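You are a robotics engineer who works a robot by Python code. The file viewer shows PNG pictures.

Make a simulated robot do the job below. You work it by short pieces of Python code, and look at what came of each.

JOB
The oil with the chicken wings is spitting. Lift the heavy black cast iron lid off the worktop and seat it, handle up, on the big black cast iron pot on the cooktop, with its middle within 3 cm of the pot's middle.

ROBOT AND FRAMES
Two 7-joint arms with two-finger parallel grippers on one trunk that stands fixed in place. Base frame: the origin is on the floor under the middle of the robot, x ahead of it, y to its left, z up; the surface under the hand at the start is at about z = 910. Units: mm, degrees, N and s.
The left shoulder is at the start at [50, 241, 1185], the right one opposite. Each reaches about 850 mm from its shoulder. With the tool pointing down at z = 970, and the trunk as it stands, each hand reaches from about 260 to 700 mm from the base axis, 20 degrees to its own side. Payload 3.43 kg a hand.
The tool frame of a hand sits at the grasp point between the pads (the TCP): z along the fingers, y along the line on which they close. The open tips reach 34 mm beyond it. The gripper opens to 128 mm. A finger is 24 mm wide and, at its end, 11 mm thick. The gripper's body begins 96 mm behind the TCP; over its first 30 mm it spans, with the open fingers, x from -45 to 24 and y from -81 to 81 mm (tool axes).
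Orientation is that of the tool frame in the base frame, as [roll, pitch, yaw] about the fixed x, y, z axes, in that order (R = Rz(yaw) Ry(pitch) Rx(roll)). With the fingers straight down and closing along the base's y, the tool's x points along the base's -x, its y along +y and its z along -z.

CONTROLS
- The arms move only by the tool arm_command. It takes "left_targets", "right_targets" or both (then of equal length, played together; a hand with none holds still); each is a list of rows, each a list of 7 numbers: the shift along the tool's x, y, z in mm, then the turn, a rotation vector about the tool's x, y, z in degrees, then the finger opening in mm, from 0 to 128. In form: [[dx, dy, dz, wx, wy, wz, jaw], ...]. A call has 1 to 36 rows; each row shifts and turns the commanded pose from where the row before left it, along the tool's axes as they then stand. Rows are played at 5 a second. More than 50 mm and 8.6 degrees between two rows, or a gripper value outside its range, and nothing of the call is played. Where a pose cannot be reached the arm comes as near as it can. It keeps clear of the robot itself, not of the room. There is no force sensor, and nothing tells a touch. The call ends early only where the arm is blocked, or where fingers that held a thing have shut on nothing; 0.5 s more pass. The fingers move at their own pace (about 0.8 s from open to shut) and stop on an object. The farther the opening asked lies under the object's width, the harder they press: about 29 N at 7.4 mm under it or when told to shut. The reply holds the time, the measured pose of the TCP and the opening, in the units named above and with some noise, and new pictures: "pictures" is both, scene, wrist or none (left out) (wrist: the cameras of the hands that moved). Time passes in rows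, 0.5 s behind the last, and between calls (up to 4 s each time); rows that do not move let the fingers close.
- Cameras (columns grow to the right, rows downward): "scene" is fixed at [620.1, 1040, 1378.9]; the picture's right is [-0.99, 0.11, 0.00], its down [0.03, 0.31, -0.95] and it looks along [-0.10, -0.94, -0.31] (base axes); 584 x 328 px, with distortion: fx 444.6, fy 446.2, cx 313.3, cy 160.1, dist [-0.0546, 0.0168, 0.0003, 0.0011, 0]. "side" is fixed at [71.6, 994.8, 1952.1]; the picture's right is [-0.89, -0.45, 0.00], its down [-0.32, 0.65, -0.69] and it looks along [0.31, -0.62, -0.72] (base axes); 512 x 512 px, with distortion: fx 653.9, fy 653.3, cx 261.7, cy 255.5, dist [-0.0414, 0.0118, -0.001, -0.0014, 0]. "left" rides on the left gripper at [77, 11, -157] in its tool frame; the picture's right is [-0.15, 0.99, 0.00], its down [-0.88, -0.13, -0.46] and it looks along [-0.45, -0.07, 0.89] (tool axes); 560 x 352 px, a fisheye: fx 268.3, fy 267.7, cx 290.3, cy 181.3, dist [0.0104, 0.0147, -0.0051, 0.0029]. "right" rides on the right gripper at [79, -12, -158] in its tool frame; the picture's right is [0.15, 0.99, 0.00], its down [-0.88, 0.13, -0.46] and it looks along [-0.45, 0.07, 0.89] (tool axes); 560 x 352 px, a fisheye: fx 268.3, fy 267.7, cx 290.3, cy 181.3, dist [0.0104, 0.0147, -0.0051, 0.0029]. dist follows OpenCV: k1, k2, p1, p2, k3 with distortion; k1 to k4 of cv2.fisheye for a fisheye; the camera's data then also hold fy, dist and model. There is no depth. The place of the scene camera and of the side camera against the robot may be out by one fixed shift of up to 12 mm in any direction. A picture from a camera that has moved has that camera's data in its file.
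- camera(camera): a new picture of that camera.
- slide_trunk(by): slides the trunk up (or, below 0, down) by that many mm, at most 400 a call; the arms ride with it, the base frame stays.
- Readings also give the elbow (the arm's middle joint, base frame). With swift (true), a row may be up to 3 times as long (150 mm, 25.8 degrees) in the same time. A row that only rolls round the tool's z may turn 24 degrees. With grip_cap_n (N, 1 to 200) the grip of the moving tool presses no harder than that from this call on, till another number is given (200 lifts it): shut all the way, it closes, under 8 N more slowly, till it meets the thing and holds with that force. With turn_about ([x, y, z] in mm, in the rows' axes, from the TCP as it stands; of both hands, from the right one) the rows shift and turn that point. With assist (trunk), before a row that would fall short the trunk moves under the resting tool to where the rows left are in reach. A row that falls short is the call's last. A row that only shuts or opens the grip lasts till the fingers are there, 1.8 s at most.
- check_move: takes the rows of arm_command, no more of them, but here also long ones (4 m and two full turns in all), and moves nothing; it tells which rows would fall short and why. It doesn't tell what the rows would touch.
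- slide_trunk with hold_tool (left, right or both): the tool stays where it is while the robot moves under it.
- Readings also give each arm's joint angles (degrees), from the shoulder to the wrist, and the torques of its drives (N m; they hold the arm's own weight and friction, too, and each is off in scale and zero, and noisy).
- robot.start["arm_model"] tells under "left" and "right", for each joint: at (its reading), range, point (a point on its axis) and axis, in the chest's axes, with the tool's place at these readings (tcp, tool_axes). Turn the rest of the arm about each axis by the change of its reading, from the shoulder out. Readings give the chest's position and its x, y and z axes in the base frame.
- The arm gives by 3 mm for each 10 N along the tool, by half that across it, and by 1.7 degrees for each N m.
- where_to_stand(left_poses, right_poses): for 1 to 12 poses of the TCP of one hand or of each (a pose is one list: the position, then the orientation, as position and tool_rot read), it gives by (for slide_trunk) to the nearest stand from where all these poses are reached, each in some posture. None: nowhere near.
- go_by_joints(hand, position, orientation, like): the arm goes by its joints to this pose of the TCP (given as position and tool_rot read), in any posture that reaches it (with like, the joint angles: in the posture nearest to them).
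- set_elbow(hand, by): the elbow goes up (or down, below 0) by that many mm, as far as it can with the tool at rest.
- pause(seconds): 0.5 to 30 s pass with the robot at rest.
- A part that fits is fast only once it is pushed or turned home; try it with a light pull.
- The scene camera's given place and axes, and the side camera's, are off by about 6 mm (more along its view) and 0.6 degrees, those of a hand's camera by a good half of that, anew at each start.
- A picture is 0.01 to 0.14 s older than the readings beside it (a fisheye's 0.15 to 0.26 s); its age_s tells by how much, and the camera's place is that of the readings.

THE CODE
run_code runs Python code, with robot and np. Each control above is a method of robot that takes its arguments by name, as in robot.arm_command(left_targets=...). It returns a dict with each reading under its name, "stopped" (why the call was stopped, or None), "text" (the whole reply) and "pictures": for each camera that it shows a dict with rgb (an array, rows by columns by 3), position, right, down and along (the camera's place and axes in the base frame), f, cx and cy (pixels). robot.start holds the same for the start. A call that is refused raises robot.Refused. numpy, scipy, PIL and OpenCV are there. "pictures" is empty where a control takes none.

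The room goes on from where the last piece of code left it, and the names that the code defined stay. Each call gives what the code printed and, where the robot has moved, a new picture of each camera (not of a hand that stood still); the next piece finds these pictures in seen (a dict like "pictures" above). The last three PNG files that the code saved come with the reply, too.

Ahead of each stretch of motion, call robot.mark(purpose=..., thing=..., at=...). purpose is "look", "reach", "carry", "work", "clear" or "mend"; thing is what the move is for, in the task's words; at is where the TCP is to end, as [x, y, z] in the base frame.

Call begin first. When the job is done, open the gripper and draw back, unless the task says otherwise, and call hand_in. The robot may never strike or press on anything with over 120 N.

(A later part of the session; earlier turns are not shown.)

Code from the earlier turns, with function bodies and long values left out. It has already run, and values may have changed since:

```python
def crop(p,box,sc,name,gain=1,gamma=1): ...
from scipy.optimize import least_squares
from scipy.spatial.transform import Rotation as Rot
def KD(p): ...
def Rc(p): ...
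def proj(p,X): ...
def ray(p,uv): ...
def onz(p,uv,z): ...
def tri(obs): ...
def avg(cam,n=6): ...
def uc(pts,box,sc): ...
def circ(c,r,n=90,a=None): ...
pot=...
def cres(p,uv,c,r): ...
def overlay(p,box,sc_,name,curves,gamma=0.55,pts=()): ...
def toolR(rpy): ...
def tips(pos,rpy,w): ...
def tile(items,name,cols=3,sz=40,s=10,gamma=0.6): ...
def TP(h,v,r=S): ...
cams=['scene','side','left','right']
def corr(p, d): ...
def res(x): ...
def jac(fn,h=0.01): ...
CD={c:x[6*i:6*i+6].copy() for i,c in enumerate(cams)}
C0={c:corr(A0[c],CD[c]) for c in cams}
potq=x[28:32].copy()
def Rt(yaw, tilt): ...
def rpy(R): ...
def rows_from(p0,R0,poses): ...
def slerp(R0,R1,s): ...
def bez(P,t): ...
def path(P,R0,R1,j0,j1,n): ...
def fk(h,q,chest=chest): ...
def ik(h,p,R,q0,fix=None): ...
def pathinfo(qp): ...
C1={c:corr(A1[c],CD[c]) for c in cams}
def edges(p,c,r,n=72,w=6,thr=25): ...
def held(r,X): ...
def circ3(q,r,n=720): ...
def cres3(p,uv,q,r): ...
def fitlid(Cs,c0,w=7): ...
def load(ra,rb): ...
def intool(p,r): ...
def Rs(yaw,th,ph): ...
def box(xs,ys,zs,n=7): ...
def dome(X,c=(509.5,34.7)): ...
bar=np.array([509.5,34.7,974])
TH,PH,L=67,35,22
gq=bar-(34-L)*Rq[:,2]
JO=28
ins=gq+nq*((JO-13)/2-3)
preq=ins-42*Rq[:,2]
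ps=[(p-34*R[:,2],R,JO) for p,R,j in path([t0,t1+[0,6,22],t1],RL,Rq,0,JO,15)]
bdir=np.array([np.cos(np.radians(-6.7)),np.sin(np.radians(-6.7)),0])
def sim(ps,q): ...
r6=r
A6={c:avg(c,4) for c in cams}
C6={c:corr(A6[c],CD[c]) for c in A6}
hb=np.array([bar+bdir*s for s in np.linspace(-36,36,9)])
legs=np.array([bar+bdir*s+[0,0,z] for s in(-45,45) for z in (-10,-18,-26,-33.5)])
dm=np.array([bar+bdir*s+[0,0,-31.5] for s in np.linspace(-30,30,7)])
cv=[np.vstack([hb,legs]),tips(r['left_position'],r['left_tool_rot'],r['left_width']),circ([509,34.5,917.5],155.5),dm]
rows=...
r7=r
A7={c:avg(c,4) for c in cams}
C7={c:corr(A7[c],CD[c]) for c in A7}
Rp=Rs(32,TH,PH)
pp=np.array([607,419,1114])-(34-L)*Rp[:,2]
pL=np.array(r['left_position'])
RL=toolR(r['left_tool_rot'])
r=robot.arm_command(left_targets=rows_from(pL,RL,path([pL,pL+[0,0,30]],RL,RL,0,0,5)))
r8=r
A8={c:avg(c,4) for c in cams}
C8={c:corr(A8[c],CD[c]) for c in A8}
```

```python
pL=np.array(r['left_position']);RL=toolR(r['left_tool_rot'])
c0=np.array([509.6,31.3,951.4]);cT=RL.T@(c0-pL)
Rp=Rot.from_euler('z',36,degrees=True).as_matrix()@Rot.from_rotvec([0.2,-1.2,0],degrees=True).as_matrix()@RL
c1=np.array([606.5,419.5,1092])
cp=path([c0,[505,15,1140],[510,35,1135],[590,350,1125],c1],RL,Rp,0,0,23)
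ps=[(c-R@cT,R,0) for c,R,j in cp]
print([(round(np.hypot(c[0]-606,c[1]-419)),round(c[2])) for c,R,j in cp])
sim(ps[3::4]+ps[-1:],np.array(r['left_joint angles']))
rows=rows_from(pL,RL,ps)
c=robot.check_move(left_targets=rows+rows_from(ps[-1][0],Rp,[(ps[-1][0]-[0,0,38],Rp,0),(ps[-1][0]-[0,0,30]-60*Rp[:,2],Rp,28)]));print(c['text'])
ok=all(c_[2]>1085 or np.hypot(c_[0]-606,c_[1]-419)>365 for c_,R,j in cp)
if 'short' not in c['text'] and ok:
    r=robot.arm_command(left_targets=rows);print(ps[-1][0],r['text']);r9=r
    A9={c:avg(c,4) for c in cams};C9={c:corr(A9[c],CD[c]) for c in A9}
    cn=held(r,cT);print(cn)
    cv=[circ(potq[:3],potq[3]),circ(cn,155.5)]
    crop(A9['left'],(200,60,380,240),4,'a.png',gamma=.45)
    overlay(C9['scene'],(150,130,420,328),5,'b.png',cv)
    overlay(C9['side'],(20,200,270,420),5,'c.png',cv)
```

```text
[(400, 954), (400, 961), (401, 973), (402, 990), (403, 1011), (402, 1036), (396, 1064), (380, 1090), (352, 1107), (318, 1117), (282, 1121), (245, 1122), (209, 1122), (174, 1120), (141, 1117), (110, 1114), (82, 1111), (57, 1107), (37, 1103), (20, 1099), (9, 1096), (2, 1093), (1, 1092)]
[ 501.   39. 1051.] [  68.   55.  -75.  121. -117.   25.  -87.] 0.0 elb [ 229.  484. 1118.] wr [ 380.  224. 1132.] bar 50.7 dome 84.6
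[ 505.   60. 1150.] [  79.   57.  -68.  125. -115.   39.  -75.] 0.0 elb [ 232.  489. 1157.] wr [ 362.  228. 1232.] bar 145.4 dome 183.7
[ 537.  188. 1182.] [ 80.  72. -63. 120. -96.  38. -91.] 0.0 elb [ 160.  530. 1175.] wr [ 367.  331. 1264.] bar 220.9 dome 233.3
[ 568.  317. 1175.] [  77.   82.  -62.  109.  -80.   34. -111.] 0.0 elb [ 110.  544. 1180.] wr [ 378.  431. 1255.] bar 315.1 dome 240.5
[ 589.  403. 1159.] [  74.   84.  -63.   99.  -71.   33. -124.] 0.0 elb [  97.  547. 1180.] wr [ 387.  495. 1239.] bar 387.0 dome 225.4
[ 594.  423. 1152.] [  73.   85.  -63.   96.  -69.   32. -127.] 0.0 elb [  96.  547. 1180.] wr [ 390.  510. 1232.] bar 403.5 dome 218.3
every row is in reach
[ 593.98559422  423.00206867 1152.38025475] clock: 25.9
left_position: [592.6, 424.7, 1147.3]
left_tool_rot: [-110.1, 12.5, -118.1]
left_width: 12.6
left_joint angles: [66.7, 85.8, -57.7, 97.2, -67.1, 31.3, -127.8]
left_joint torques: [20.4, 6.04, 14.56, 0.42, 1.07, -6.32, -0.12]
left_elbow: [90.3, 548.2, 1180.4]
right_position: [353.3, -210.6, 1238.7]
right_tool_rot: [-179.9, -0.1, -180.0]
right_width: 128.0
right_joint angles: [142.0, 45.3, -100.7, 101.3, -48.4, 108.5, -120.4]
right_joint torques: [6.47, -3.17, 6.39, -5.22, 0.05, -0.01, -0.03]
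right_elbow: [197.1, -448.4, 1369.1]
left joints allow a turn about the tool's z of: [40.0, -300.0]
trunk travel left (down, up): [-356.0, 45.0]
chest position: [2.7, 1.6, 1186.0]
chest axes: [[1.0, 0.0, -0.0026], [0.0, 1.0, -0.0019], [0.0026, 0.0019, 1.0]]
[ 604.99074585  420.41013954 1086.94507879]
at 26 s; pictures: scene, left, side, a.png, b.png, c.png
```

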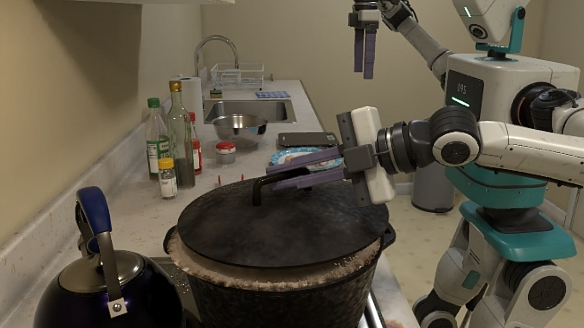

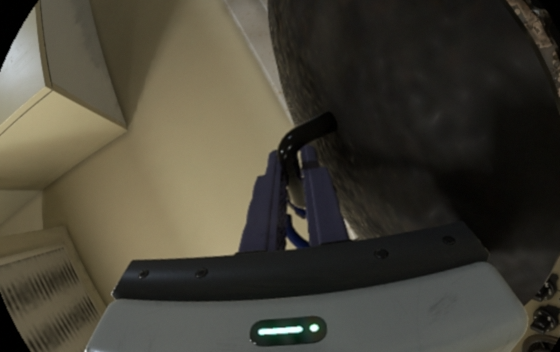

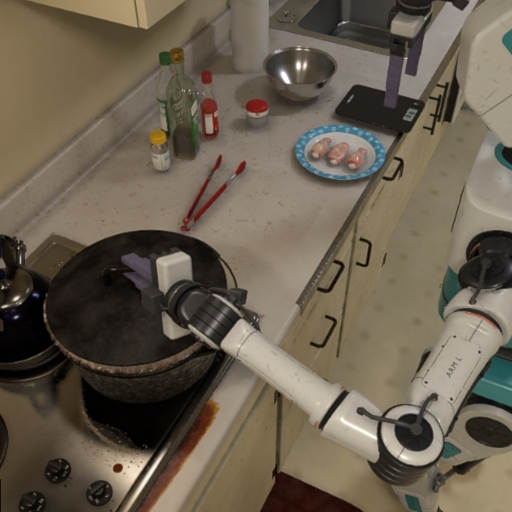

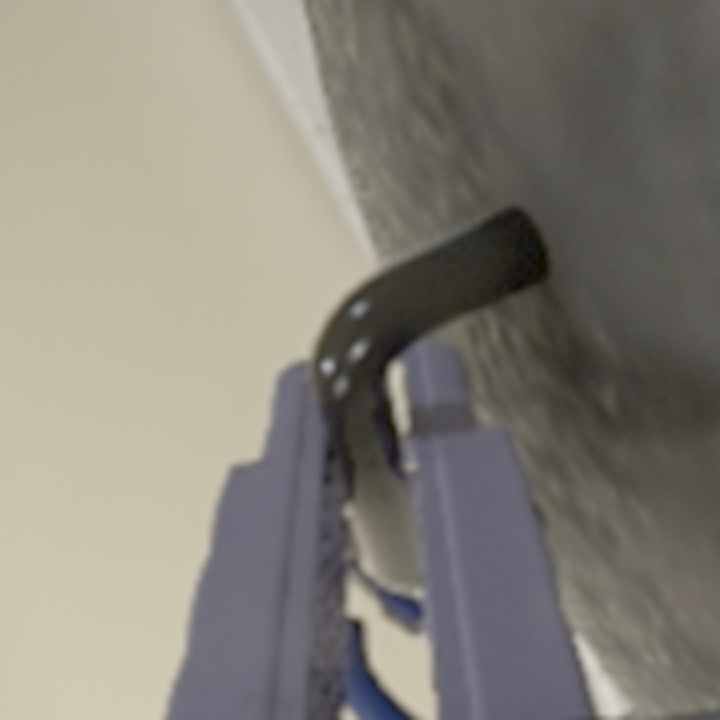

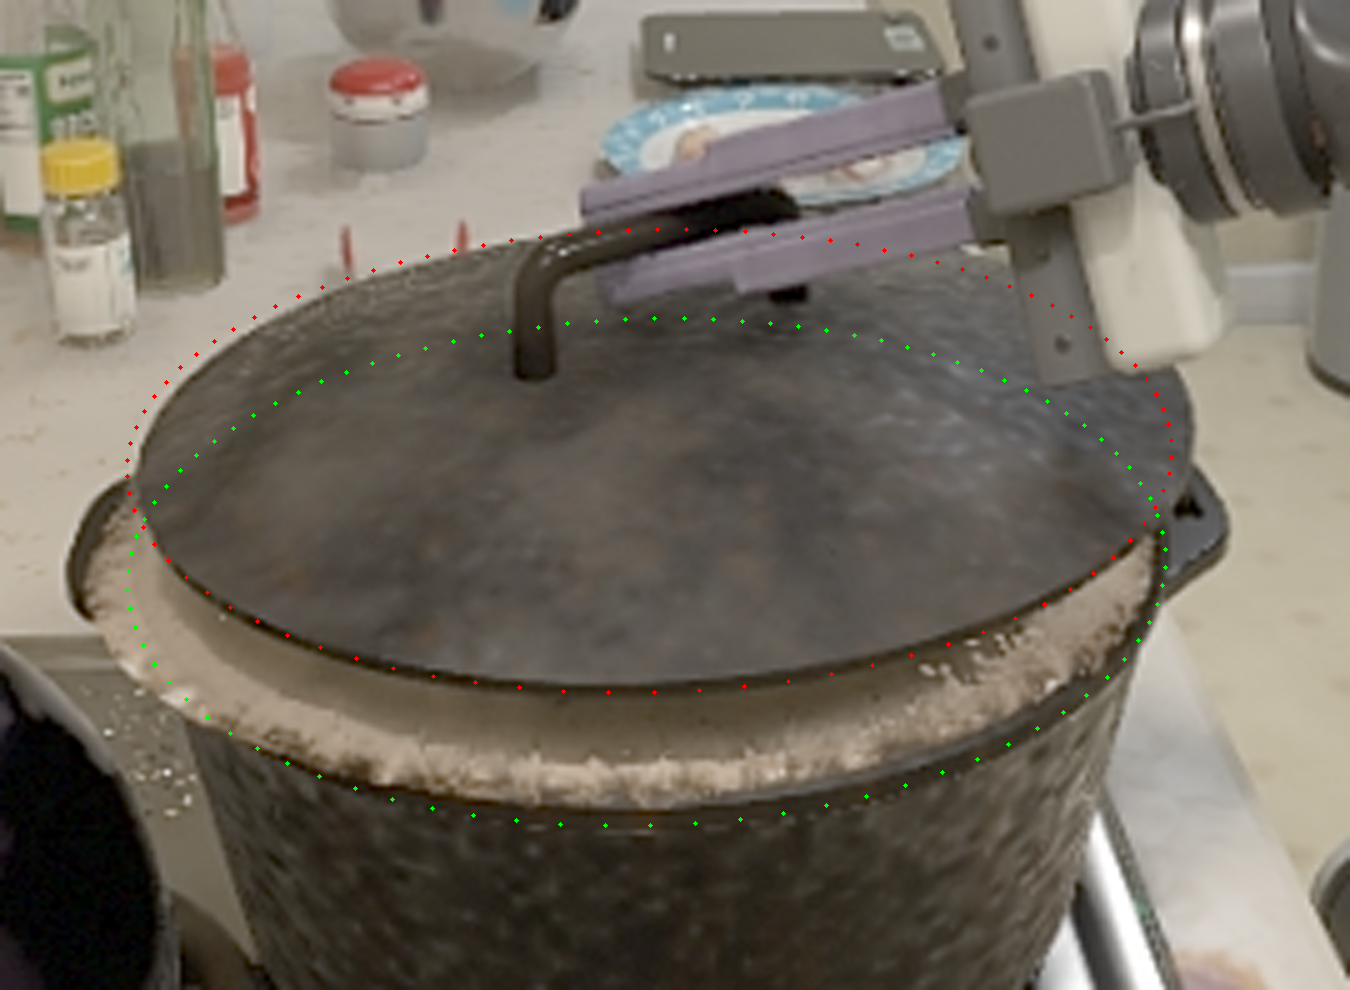

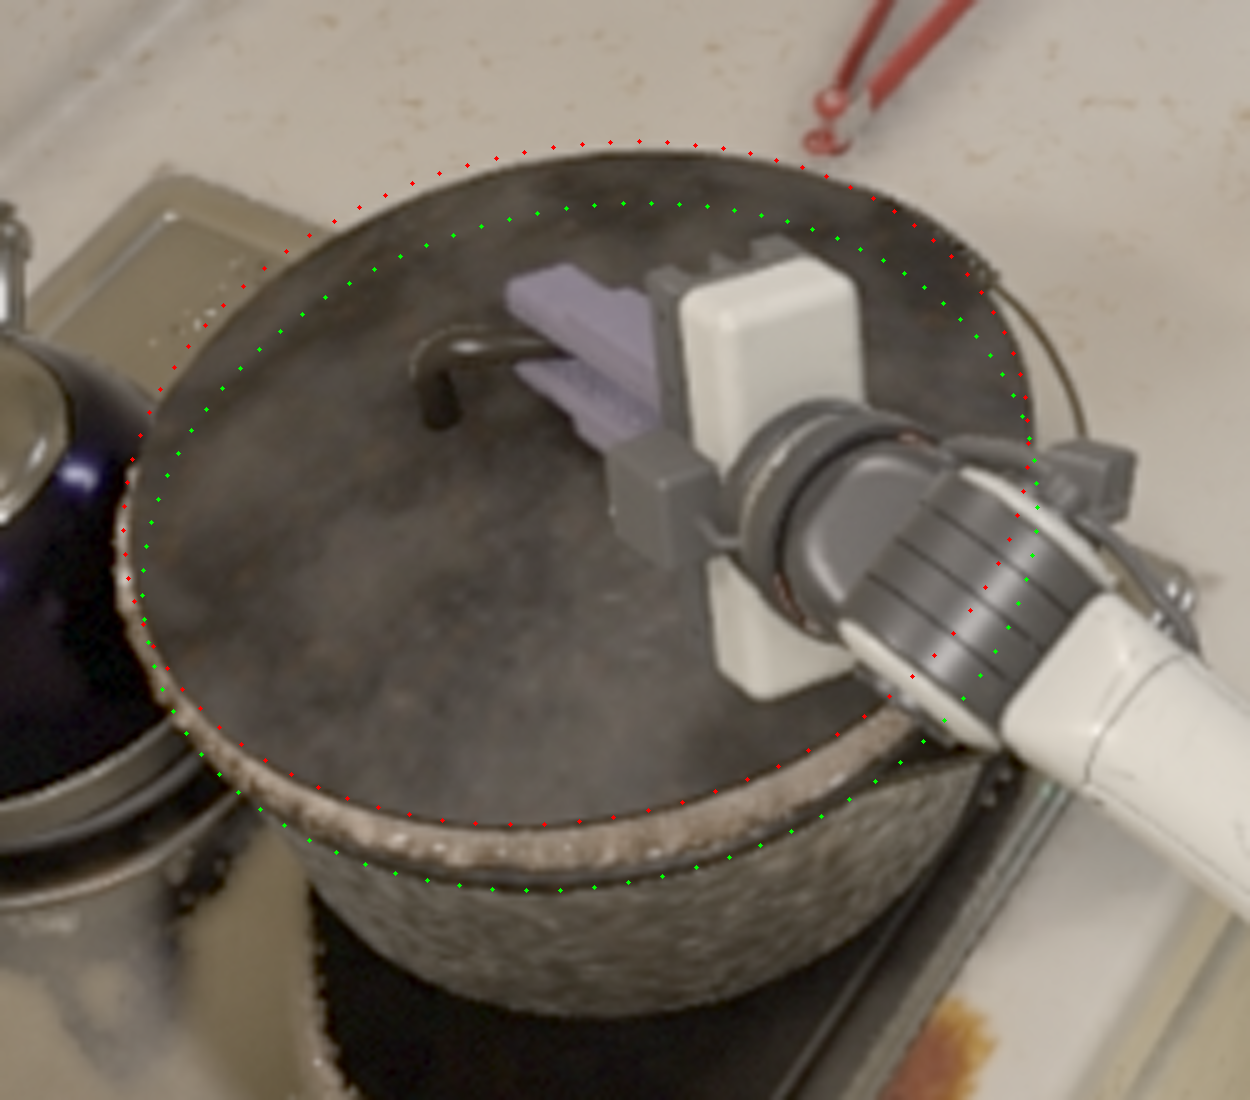

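```python
Ls={'scene':uc([(138,480),(160,410),(230,340),(330,290),(1194,425),(1180,380),(1130,548),(1040,608),(870,667),(740,688),(610,693),(480,685),(356,663),(260,627),(185,578)],(150,130),5),
'side':uc([(640,150),(500,170),(380,213),(260,290),(170,400),(131,560),(150,650),(220,748),(350,808),(510,827),(680,805),(810,754),(1034,420),(1020,335),(850,183),(750,157)],(20,200),5)}
for fixr in (None,155.5):
    fn=lambda q:np.concatenate([cres3(C9[k],v,q,fixr or q[5]) for k,v in Ls.items()]+[[(q[5]-156)*.01]])
    f=least_squares(fn,np.r_[cn,0,0,155.5],jac=jac(fn));print(f.x.round(1),np.abs(f.fun).max().round(2))
lq=f.x
fn=lambda q:np.concatenate([cres(C0[k],pot[k],q[:3],q[3]) for k in('scene','side')])
f=least_squares(fn,potq,jac=jac(fn));print('pot',f.x.round(1),np.abs(f.fun).max().round(2))
print('ears',onz(C0['scene'],uc([(66,575),(1229,527)],(150,130),5),1052).round(1))
print('wall tangents',onz(C0['scene'],uc([(192,735),(1133,680)],(150,130),5),1030).round(1))
pl=uc([(985,440),(1050,366),(1130,305),(1400,272),(1432,310)],(140,30),3.5)
print(np.hypot(*(onz(C1['left'],pl,1050)[:,:2]-potq[:2]).T))
```

```text
[ 600.3  423.8 1089.9   -0.2    2.   156.3] 1.49
[ 600.2  424.8 1090.7   -0.6    2.   156. ] 1.47
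pot [ 606.6  419.  1050.   157.8] 0.91
ears [[ 779.3  445.6 1052. ]
 [ 430.   443.4 1052. ]]
wall tangents [[ 736.2  498.  1030. ]
 [ 470.2  491.4 1030. ]]
[153.97762412 155.93864506 156.06891995 158.66911623 160.41104636]
at 26 s; pictures: none, as the robot has not moved
```

```python
pL=np.array(r['left_position']);RL=toolR(r['left_tool_rot'])
c0=np.array([600.3,424.,1090.]);cT=RL.T@(c0-pL)
Rp=Rot.from_rotvec([0.3,-1.7,0],degrees=True).as_matrix()@RL
c1=np.array([606,419.3,1055.5])
ps=[(c-R@cT,R,0) for c,R,j in path([c0,c1+[0,0,24],c1+[0,0,14],c1],RL,Rp,0,0,8)]
robot.mark(purpose='carry',thing='cast iron lid onto the big cast iron pot',at=ps[-1][0].tolist())
r=robot.arm_command(left_targets=rows_from(pL,RL,ps));print(ps[-1][0],r['text']);r10=r
A10={c:avg(c,4) for c in cams};C10={c:corr(A10[c],CD[c]) for c in A10}
cn=held(r,cT);print(cn,load(r9,r10))
cv=[circ(potq[:3],potq[3]),circ(cn,155.5)]
overlay(C10['scene'],(150,130,420,328),5,'b.png',cv)
overlay(C10['side'],(20,200,270,420),5,'c.png',cv)
```

```text
[ 596.60346668  419.70061177 1112.54923025] clock: 27.7
left_position: [595.3, 421.3, 1114.8]
left_tool_rot: [-108.4, 13.1, -117.7]
left_width: 12.6
left_joint angles: [61.9, 85.9, -59.6, 98.0, -62.6, 23.5, -134.6]
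left_joint torques: [18.79, 5.11, 13.35, 0.84, 0.8, -5.37, -0.34]
left_elbow: [89.4, 548.8, 1178.8]
right_position: [352.9, -212.0, 1239.5]
right_tool_rot: [-179.9, 0.0, -180.0]
right_width: 128.0
right_joint angles: [142.0, 45.3, -100.7, 101.3, -48.4, 108.5, -120.4]
right_joint torques: [6.19, -2.59, 6.51, -5.07, 0.04, -0.03, 0.01]
right_elbow: [197.1, -448.4, 1369.1]
left joints allow a turn about the tool's z of: [40.0, -300.0]
trunk travel left (down, up): [-356.0, 45.0]
chest position: [2.3, 1.1, 1187.2]
chest axes: [[1.0, 0.0, -0.0018], [0.0, 1.0, -0.0016], [0.0018, 0.0016, 1.0]]
[ 604.74237438  420.35852554 1057.76470223] (array([ 0.543,  0.084,  0.531,  0.013,  0.046, -0.193, -0.   ]), array([-1.61, -0.93, -1.21,  0.42, -0.27,  0.95, -0.22]), array([ 0.24707716, -1.14431985, -2.78850777]))
at 28 s; pictures: scene, left, side, b.png, c.png
```

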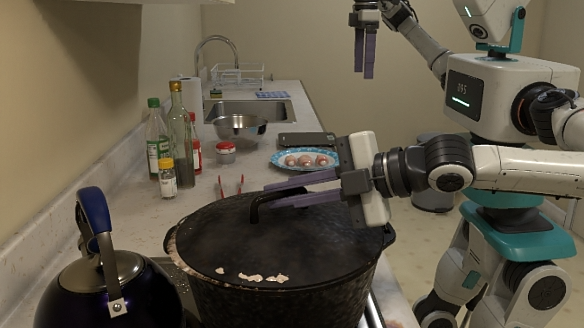

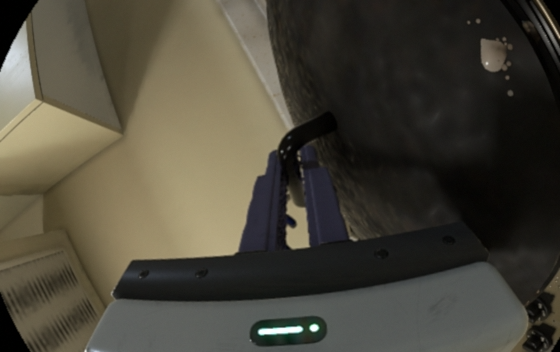

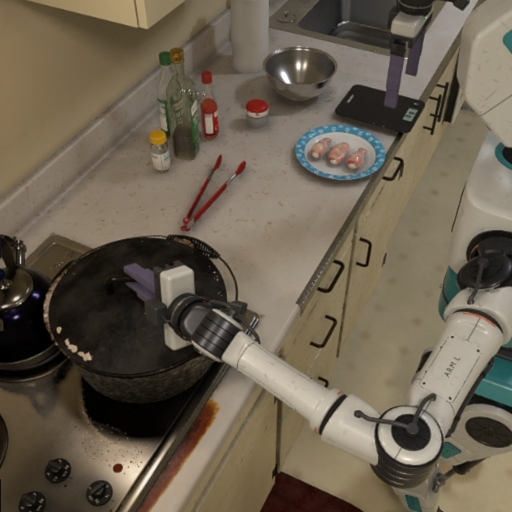

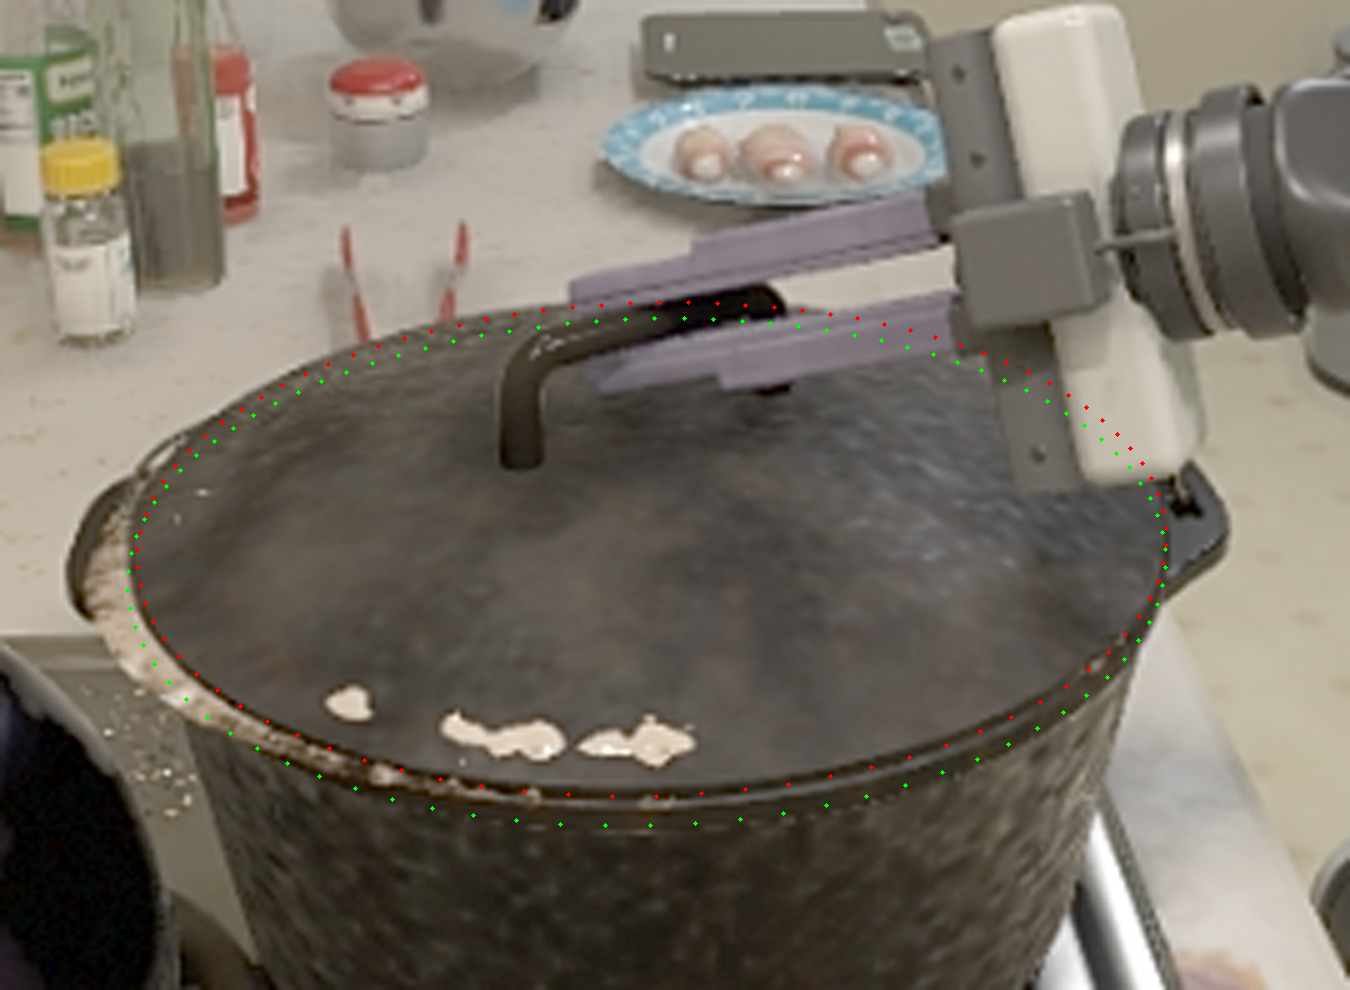

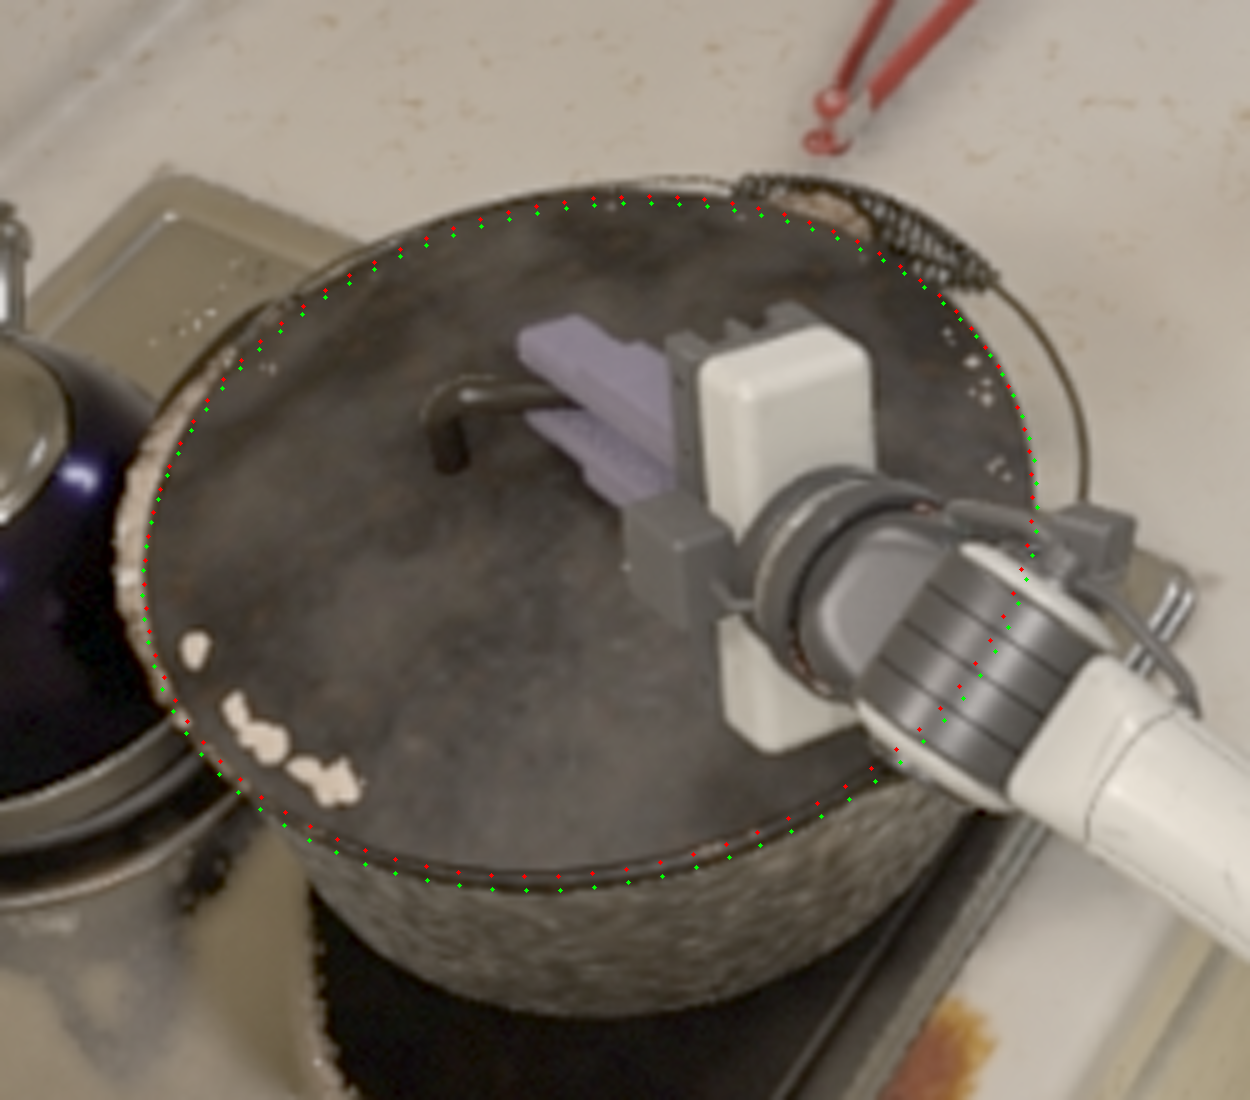

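```python
pL=np.array(r['left_position']);RL=toolR(r['left_tool_rot'])
r=robot.arm_command(left_targets=rows_from(pL,RL,path([pL,pL-[0,0,4]],RL,RL,0,0,2)));print(r['text']);r11=r
A11={c:avg(c,4) for c in cams};C11={c:corr(A11[c],CD[c]) for c in A11}
cn=held(r,cT);print(cn,load(r9,r11))
crop(A11['scene'],(150,130,420,328),5,'b.png',gamma=.55)
crop(A11['left'],(200,60,380,240),4,'a.png',gamma=.45)
crop(A11['right'],(450,170,560,320),7,'c.png',gamma=.5)
```

```text
clock: 28.3
left_position: [595.3, 421.3, 1114.8]
left_tool_rot: [-108.4, 13.1, -117.6]
left_width: 12.6
left_joint angles: [61.7, 85.9, -59.6, 97.9, -62.5, 23.4, -134.7]
left_joint torques: [16.29, 5.47, 11.77, 0.31, 0.68, -4.62, -0.54]
left_elbow: [89.4, 548.8, 1178.8]
right_position: [352.5, -212.2, 1239.5]
right_tool_rot: [-179.9, 0.0, -180.0]
right_width: 128.0
right_joint angles: [142.0, 45.3, -100.7, 101.3, -48.4, 108.5, -120.4]
right_joint torques: [6.29, -2.7, 6.2, -5.35, 0.07, -0.07, -0.02]
right_elbow: [197.1, -448.4, 1369.1]
left joints allow a turn about the tool's z of: [40.0, -310.0]
trunk travel left (down, up): [-356.0, 45.0]
chest position: [1.9, 0.9, 1187.2]
chest axes: [[1.0, 0.0, -0.0014], [0.0, 1.0, -0.0013], [0.0014, 0.0013, 1.0]]
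[ 604.74400318  420.37500702 1057.76470223] (array([ 0.544,  0.085,  0.531,  0.014,  0.046, -0.193, -0.   ]), array([-4.11, -0.57, -2.79, -0.11, -0.39,  1.7 , -0.42]), array([-0.61662009, -0.04328157, -6.50777523]))
at 28 s; pictures: scene, side, b.png, a.png, c.png
```

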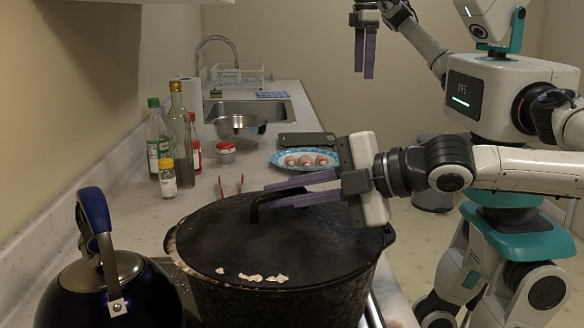

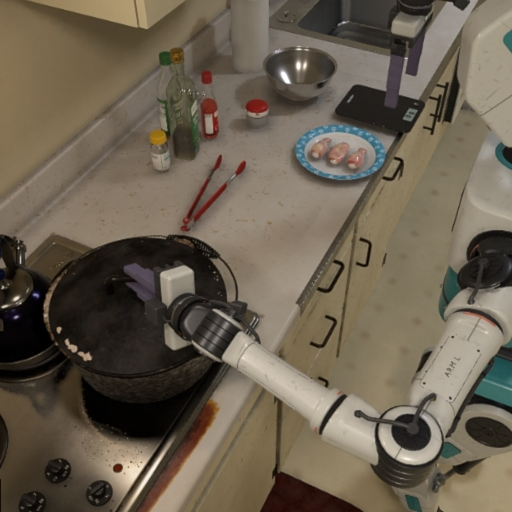

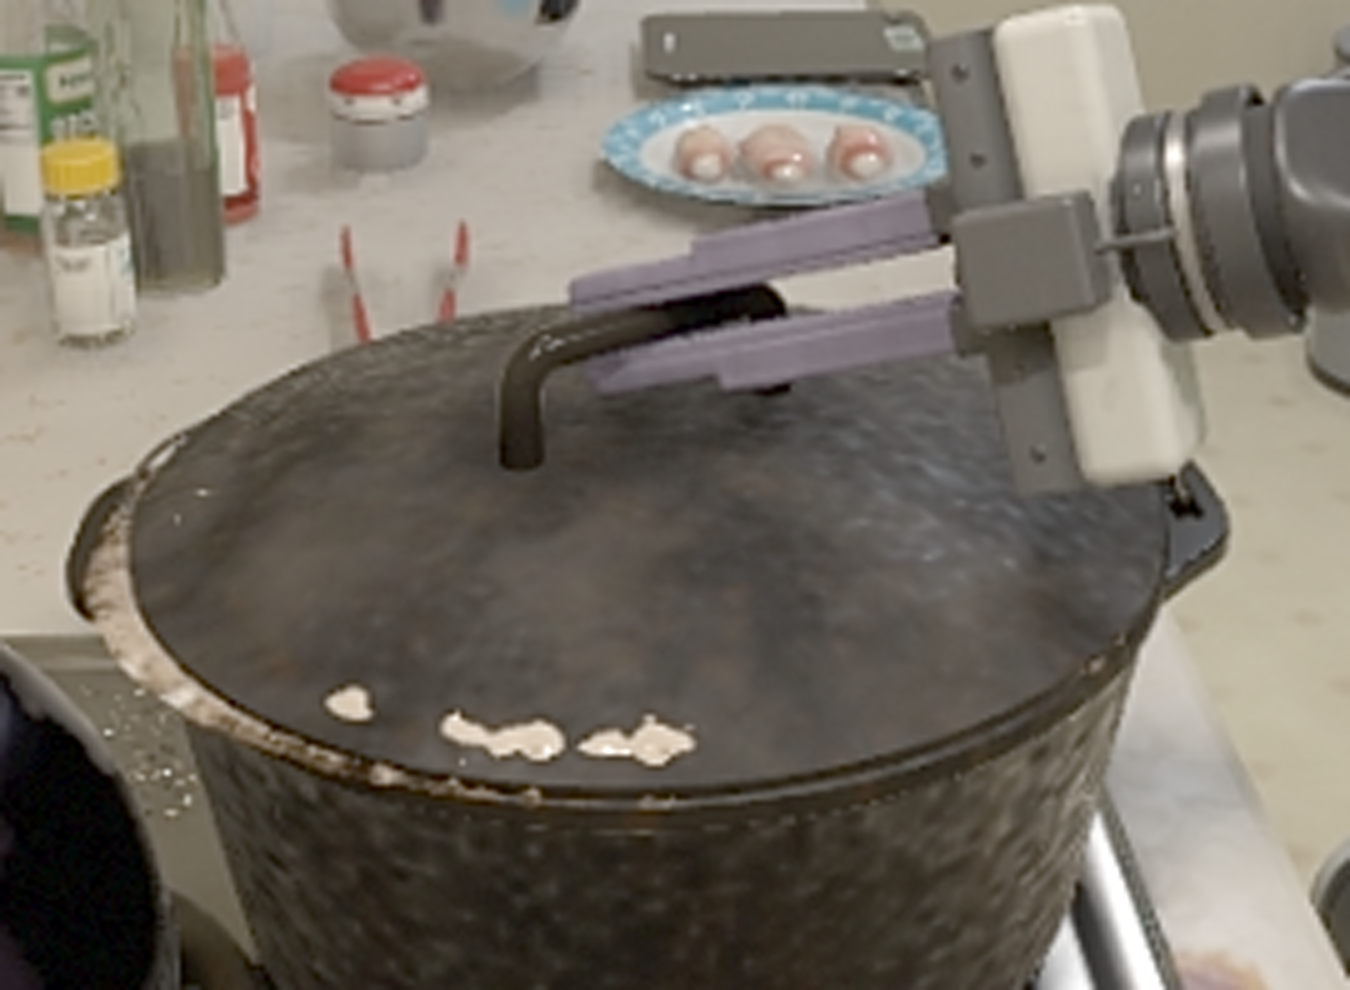

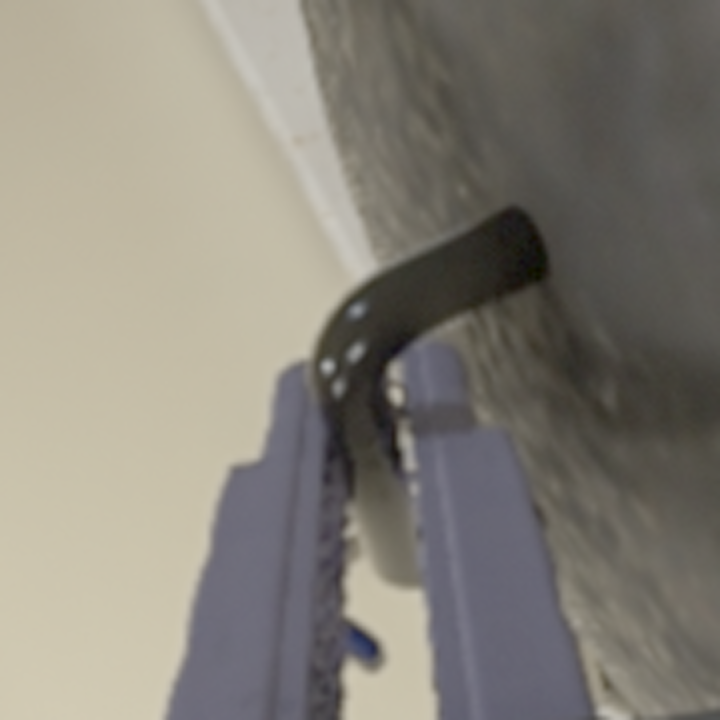

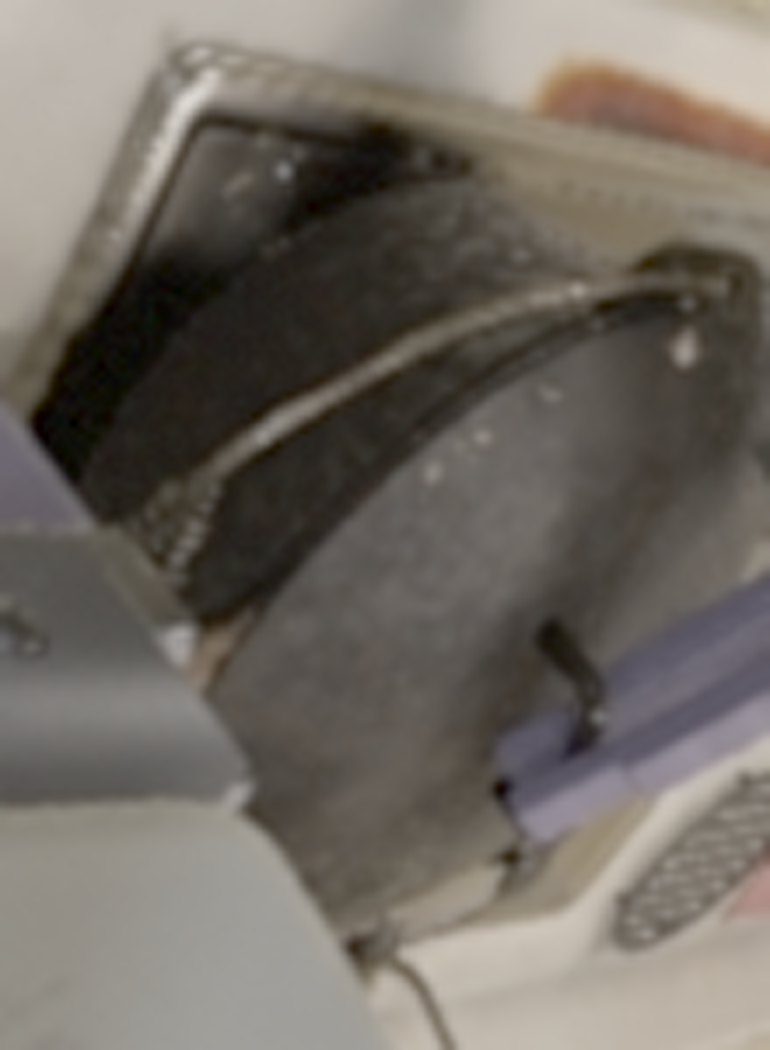

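```python
pL=np.array(r['left_position']);RL=toolR(r['left_tool_rot'])
end=np.array([440,440,1230.])
robot.mark(purpose='clear',thing='cast iron lid on the pot',at=end.tolist())
r=robot.arm_command(left_targets=[[0,0,0,0,0,0,25]]);print(r['text']);r12=r
A12={c:avg(c,3) for c in cams}
print(load(r9,r12))
crop(A12['scene'],(150,130,420,328),5,'b.png',gamma=.55)
crop(A12['left'],(200,60,380,240),4,'a.png',gamma=.45)
```

```text
clock: 30.3
left_position: [596.1, 419.9, 1115.3]
left_tool_rot: [-107.2, 14.1, -117.0]
left_width: 23.9
left_joint angles: [60.4, 85.8, -59.5, 97.9, -60.4, 21.1, -137.6]
left_joint torques: [4.77, 6.4, 3.38, -0.26, -0.04, 0.0, -0.08]
left_elbow: [90.6, 549.3, 1177.8]
right_position: [350.7, -214.0, 1239.6]
right_tool_rot: [-180.0, 0.1, -180.0]
right_width: 128.0
right_joint angles: [142.0, 45.3, -100.7, 101.4, -48.4, 108.5, -120.4]
right_joint torques: [6.18, -2.83, 6.45, -5.23, 0.09, -0.08, 0.0]
right_elbow: [197.1, -448.4, 1369.1]
left joints allow a turn about the tool's z of: [30.0, -310.0]
trunk travel left (down, up): [-356.0, 45.0]
chest position: [-0.3, 0.5, 1187.2]
chest axes: [[1.0, 0.0, 0.0002], [0.0, 1.0, 0.0006], [-0.0002, -0.0006, 1.0]]
(array([ 0.546,  0.089,  0.533,  0.017,  0.044, -0.189, -0.   ]), array([-15.63,   0.36, -11.18,  -0.68,  -1.11,   6.32,   0.04]), array([ -9.93576586,   2.30842842, -24.01670679]))
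at 30 s; pictures: scene, left, side, b.png, a.png
```

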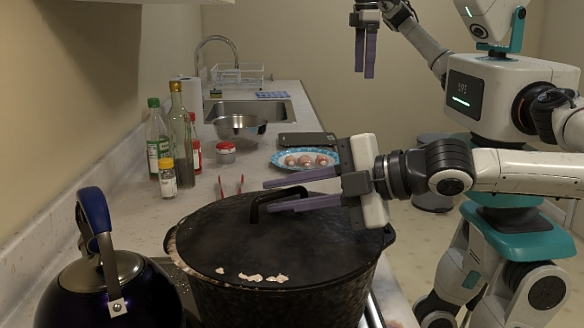

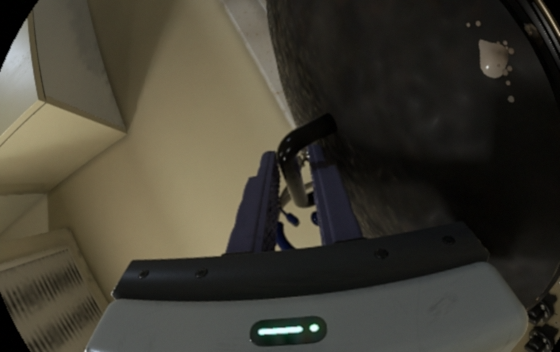

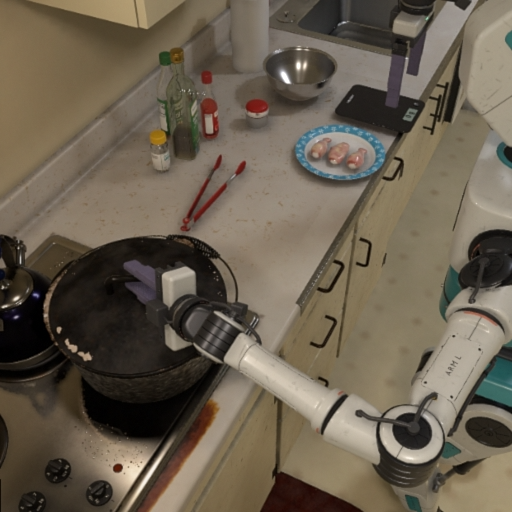

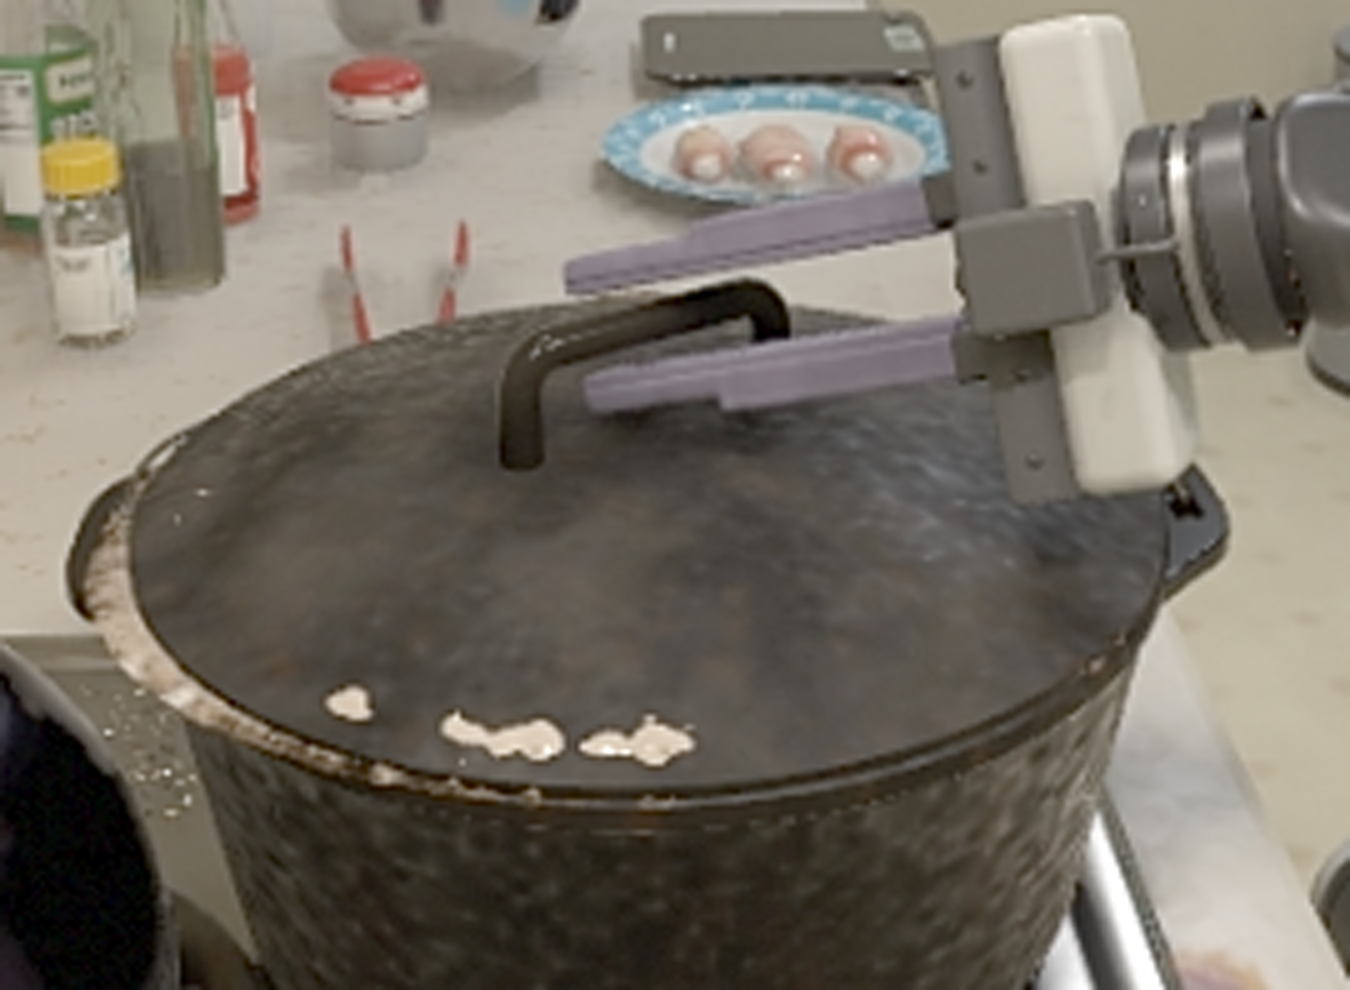

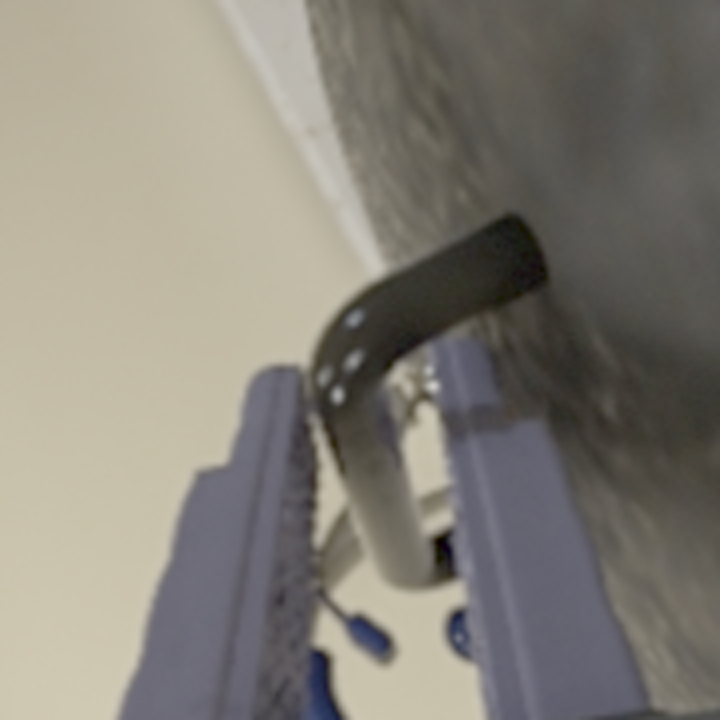

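```python
pL=np.array(r['left_position']);RL=toolR(r['left_tool_rot']);zt=RL[:,2];up=-RL[:,1]
ps=[(pL-s*zt+u*up,RL,25) for s,u in ((4,.7),(14,1.5),(30,2),(52,2))]
P=[ps[-1][0],ps[-1][0]-45*zt,end]
Re=Rot.from_euler('z',12,degrees=True).as_matrix()@RL
for t,j in zip((.24,.46,.65,.8,.91,.975,1),(32,48,72,100,128,128,128)): ps.append((bez(P,t),slerp(RL,Re,t*t),j))
for p,R,j in ps:
    X=p+np.vstack([box((-11,11),(j/2,j/2+11),(4,34)),box((-12,12),(j/2,j/2+18),(-96,4)),box((-20,24),(-65,65),(-145,-96))])@R.T
    print(p.round(),j,(X[:,2]-141-dome(X,(606,419))).min().round(1))
rows=rows_from(pL,RL,ps)
c=robot.check_move(left_targets=rows);print(c['text'])
if 'short' not in c['text']:
    r=robot.arm_command(left_targets=rows);print(r['text'])
    A13={c:avg(c,4) for c in cams};C13={c:corr(A13[c],CD[c]) for c in A13}
    crop(A13['scene'],(150,130,420,328),5,'b.png',gamma=.55)
    crop(A13['side'],(20,200,270,420),5,'c.png',gamma=.55)
```

```text
[ 593.  421. 1117.] 25 -0.4
[ 584.  425. 1121.] 25 3.1
[ 570.  430. 1126.] 25 8.3
[ 550.  438. 1132.] 25 15.5
[ 530.  445. 1142.] 32 24.5
[ 507.  447. 1159.] 48 37.0
[ 486.  447. 1179.] 72 50.1
[ 467.  445. 1199.] 100 61.3
[ 452.  442. 1215.] 128 69.3
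[ 444.  441. 1226.] 128 82.2
[ 440.  440. 1230.] 128 87.4
every row is in reach
clock: 33.0
left_position: [439.9, 439.9, 1226.4]
left_tool_rot: [-107.8, 14.2, -105.0]
left_width: 127.8
left_joint angles: [55.9, 125.8, -47.3, 125.9, -56.0, 17.0, -115.8]
left_joint torques: [1.79, 5.42, 3.92, -3.23, -0.01, -1.13, 0.01]
left_elbow: [-83.5, 501.9, 1289.3]
right_position: [350.8, -213.6, 1239.9]
right_tool_rot: [-180.0, 0.0, -180.0]
right_width: 128.0
right_joint angles: [142.1, 45.1, -100.6, 100.9, -48.3, 108.8, -120.5]
right_joint torques: [6.21, -2.29, 6.33, -5.1, 0.05, -0.05, -0.02]
right_elbow: [194.2, -445.2, 1366.4]
left joints allow a turn about the tool's z of: [70.0, -360.0]
trunk travel left (down, up): [-356.0, 45.0]
chest position: [0.2, -0.7, 1185.2]
chest axes: [[1.0, 0.0, 0.0001], [0.0, 1.0, 0.0003], [-0.0001, -0.0003, 1.0]]
at 33 s; pictures: scene, left, side, b.png, c.png
```

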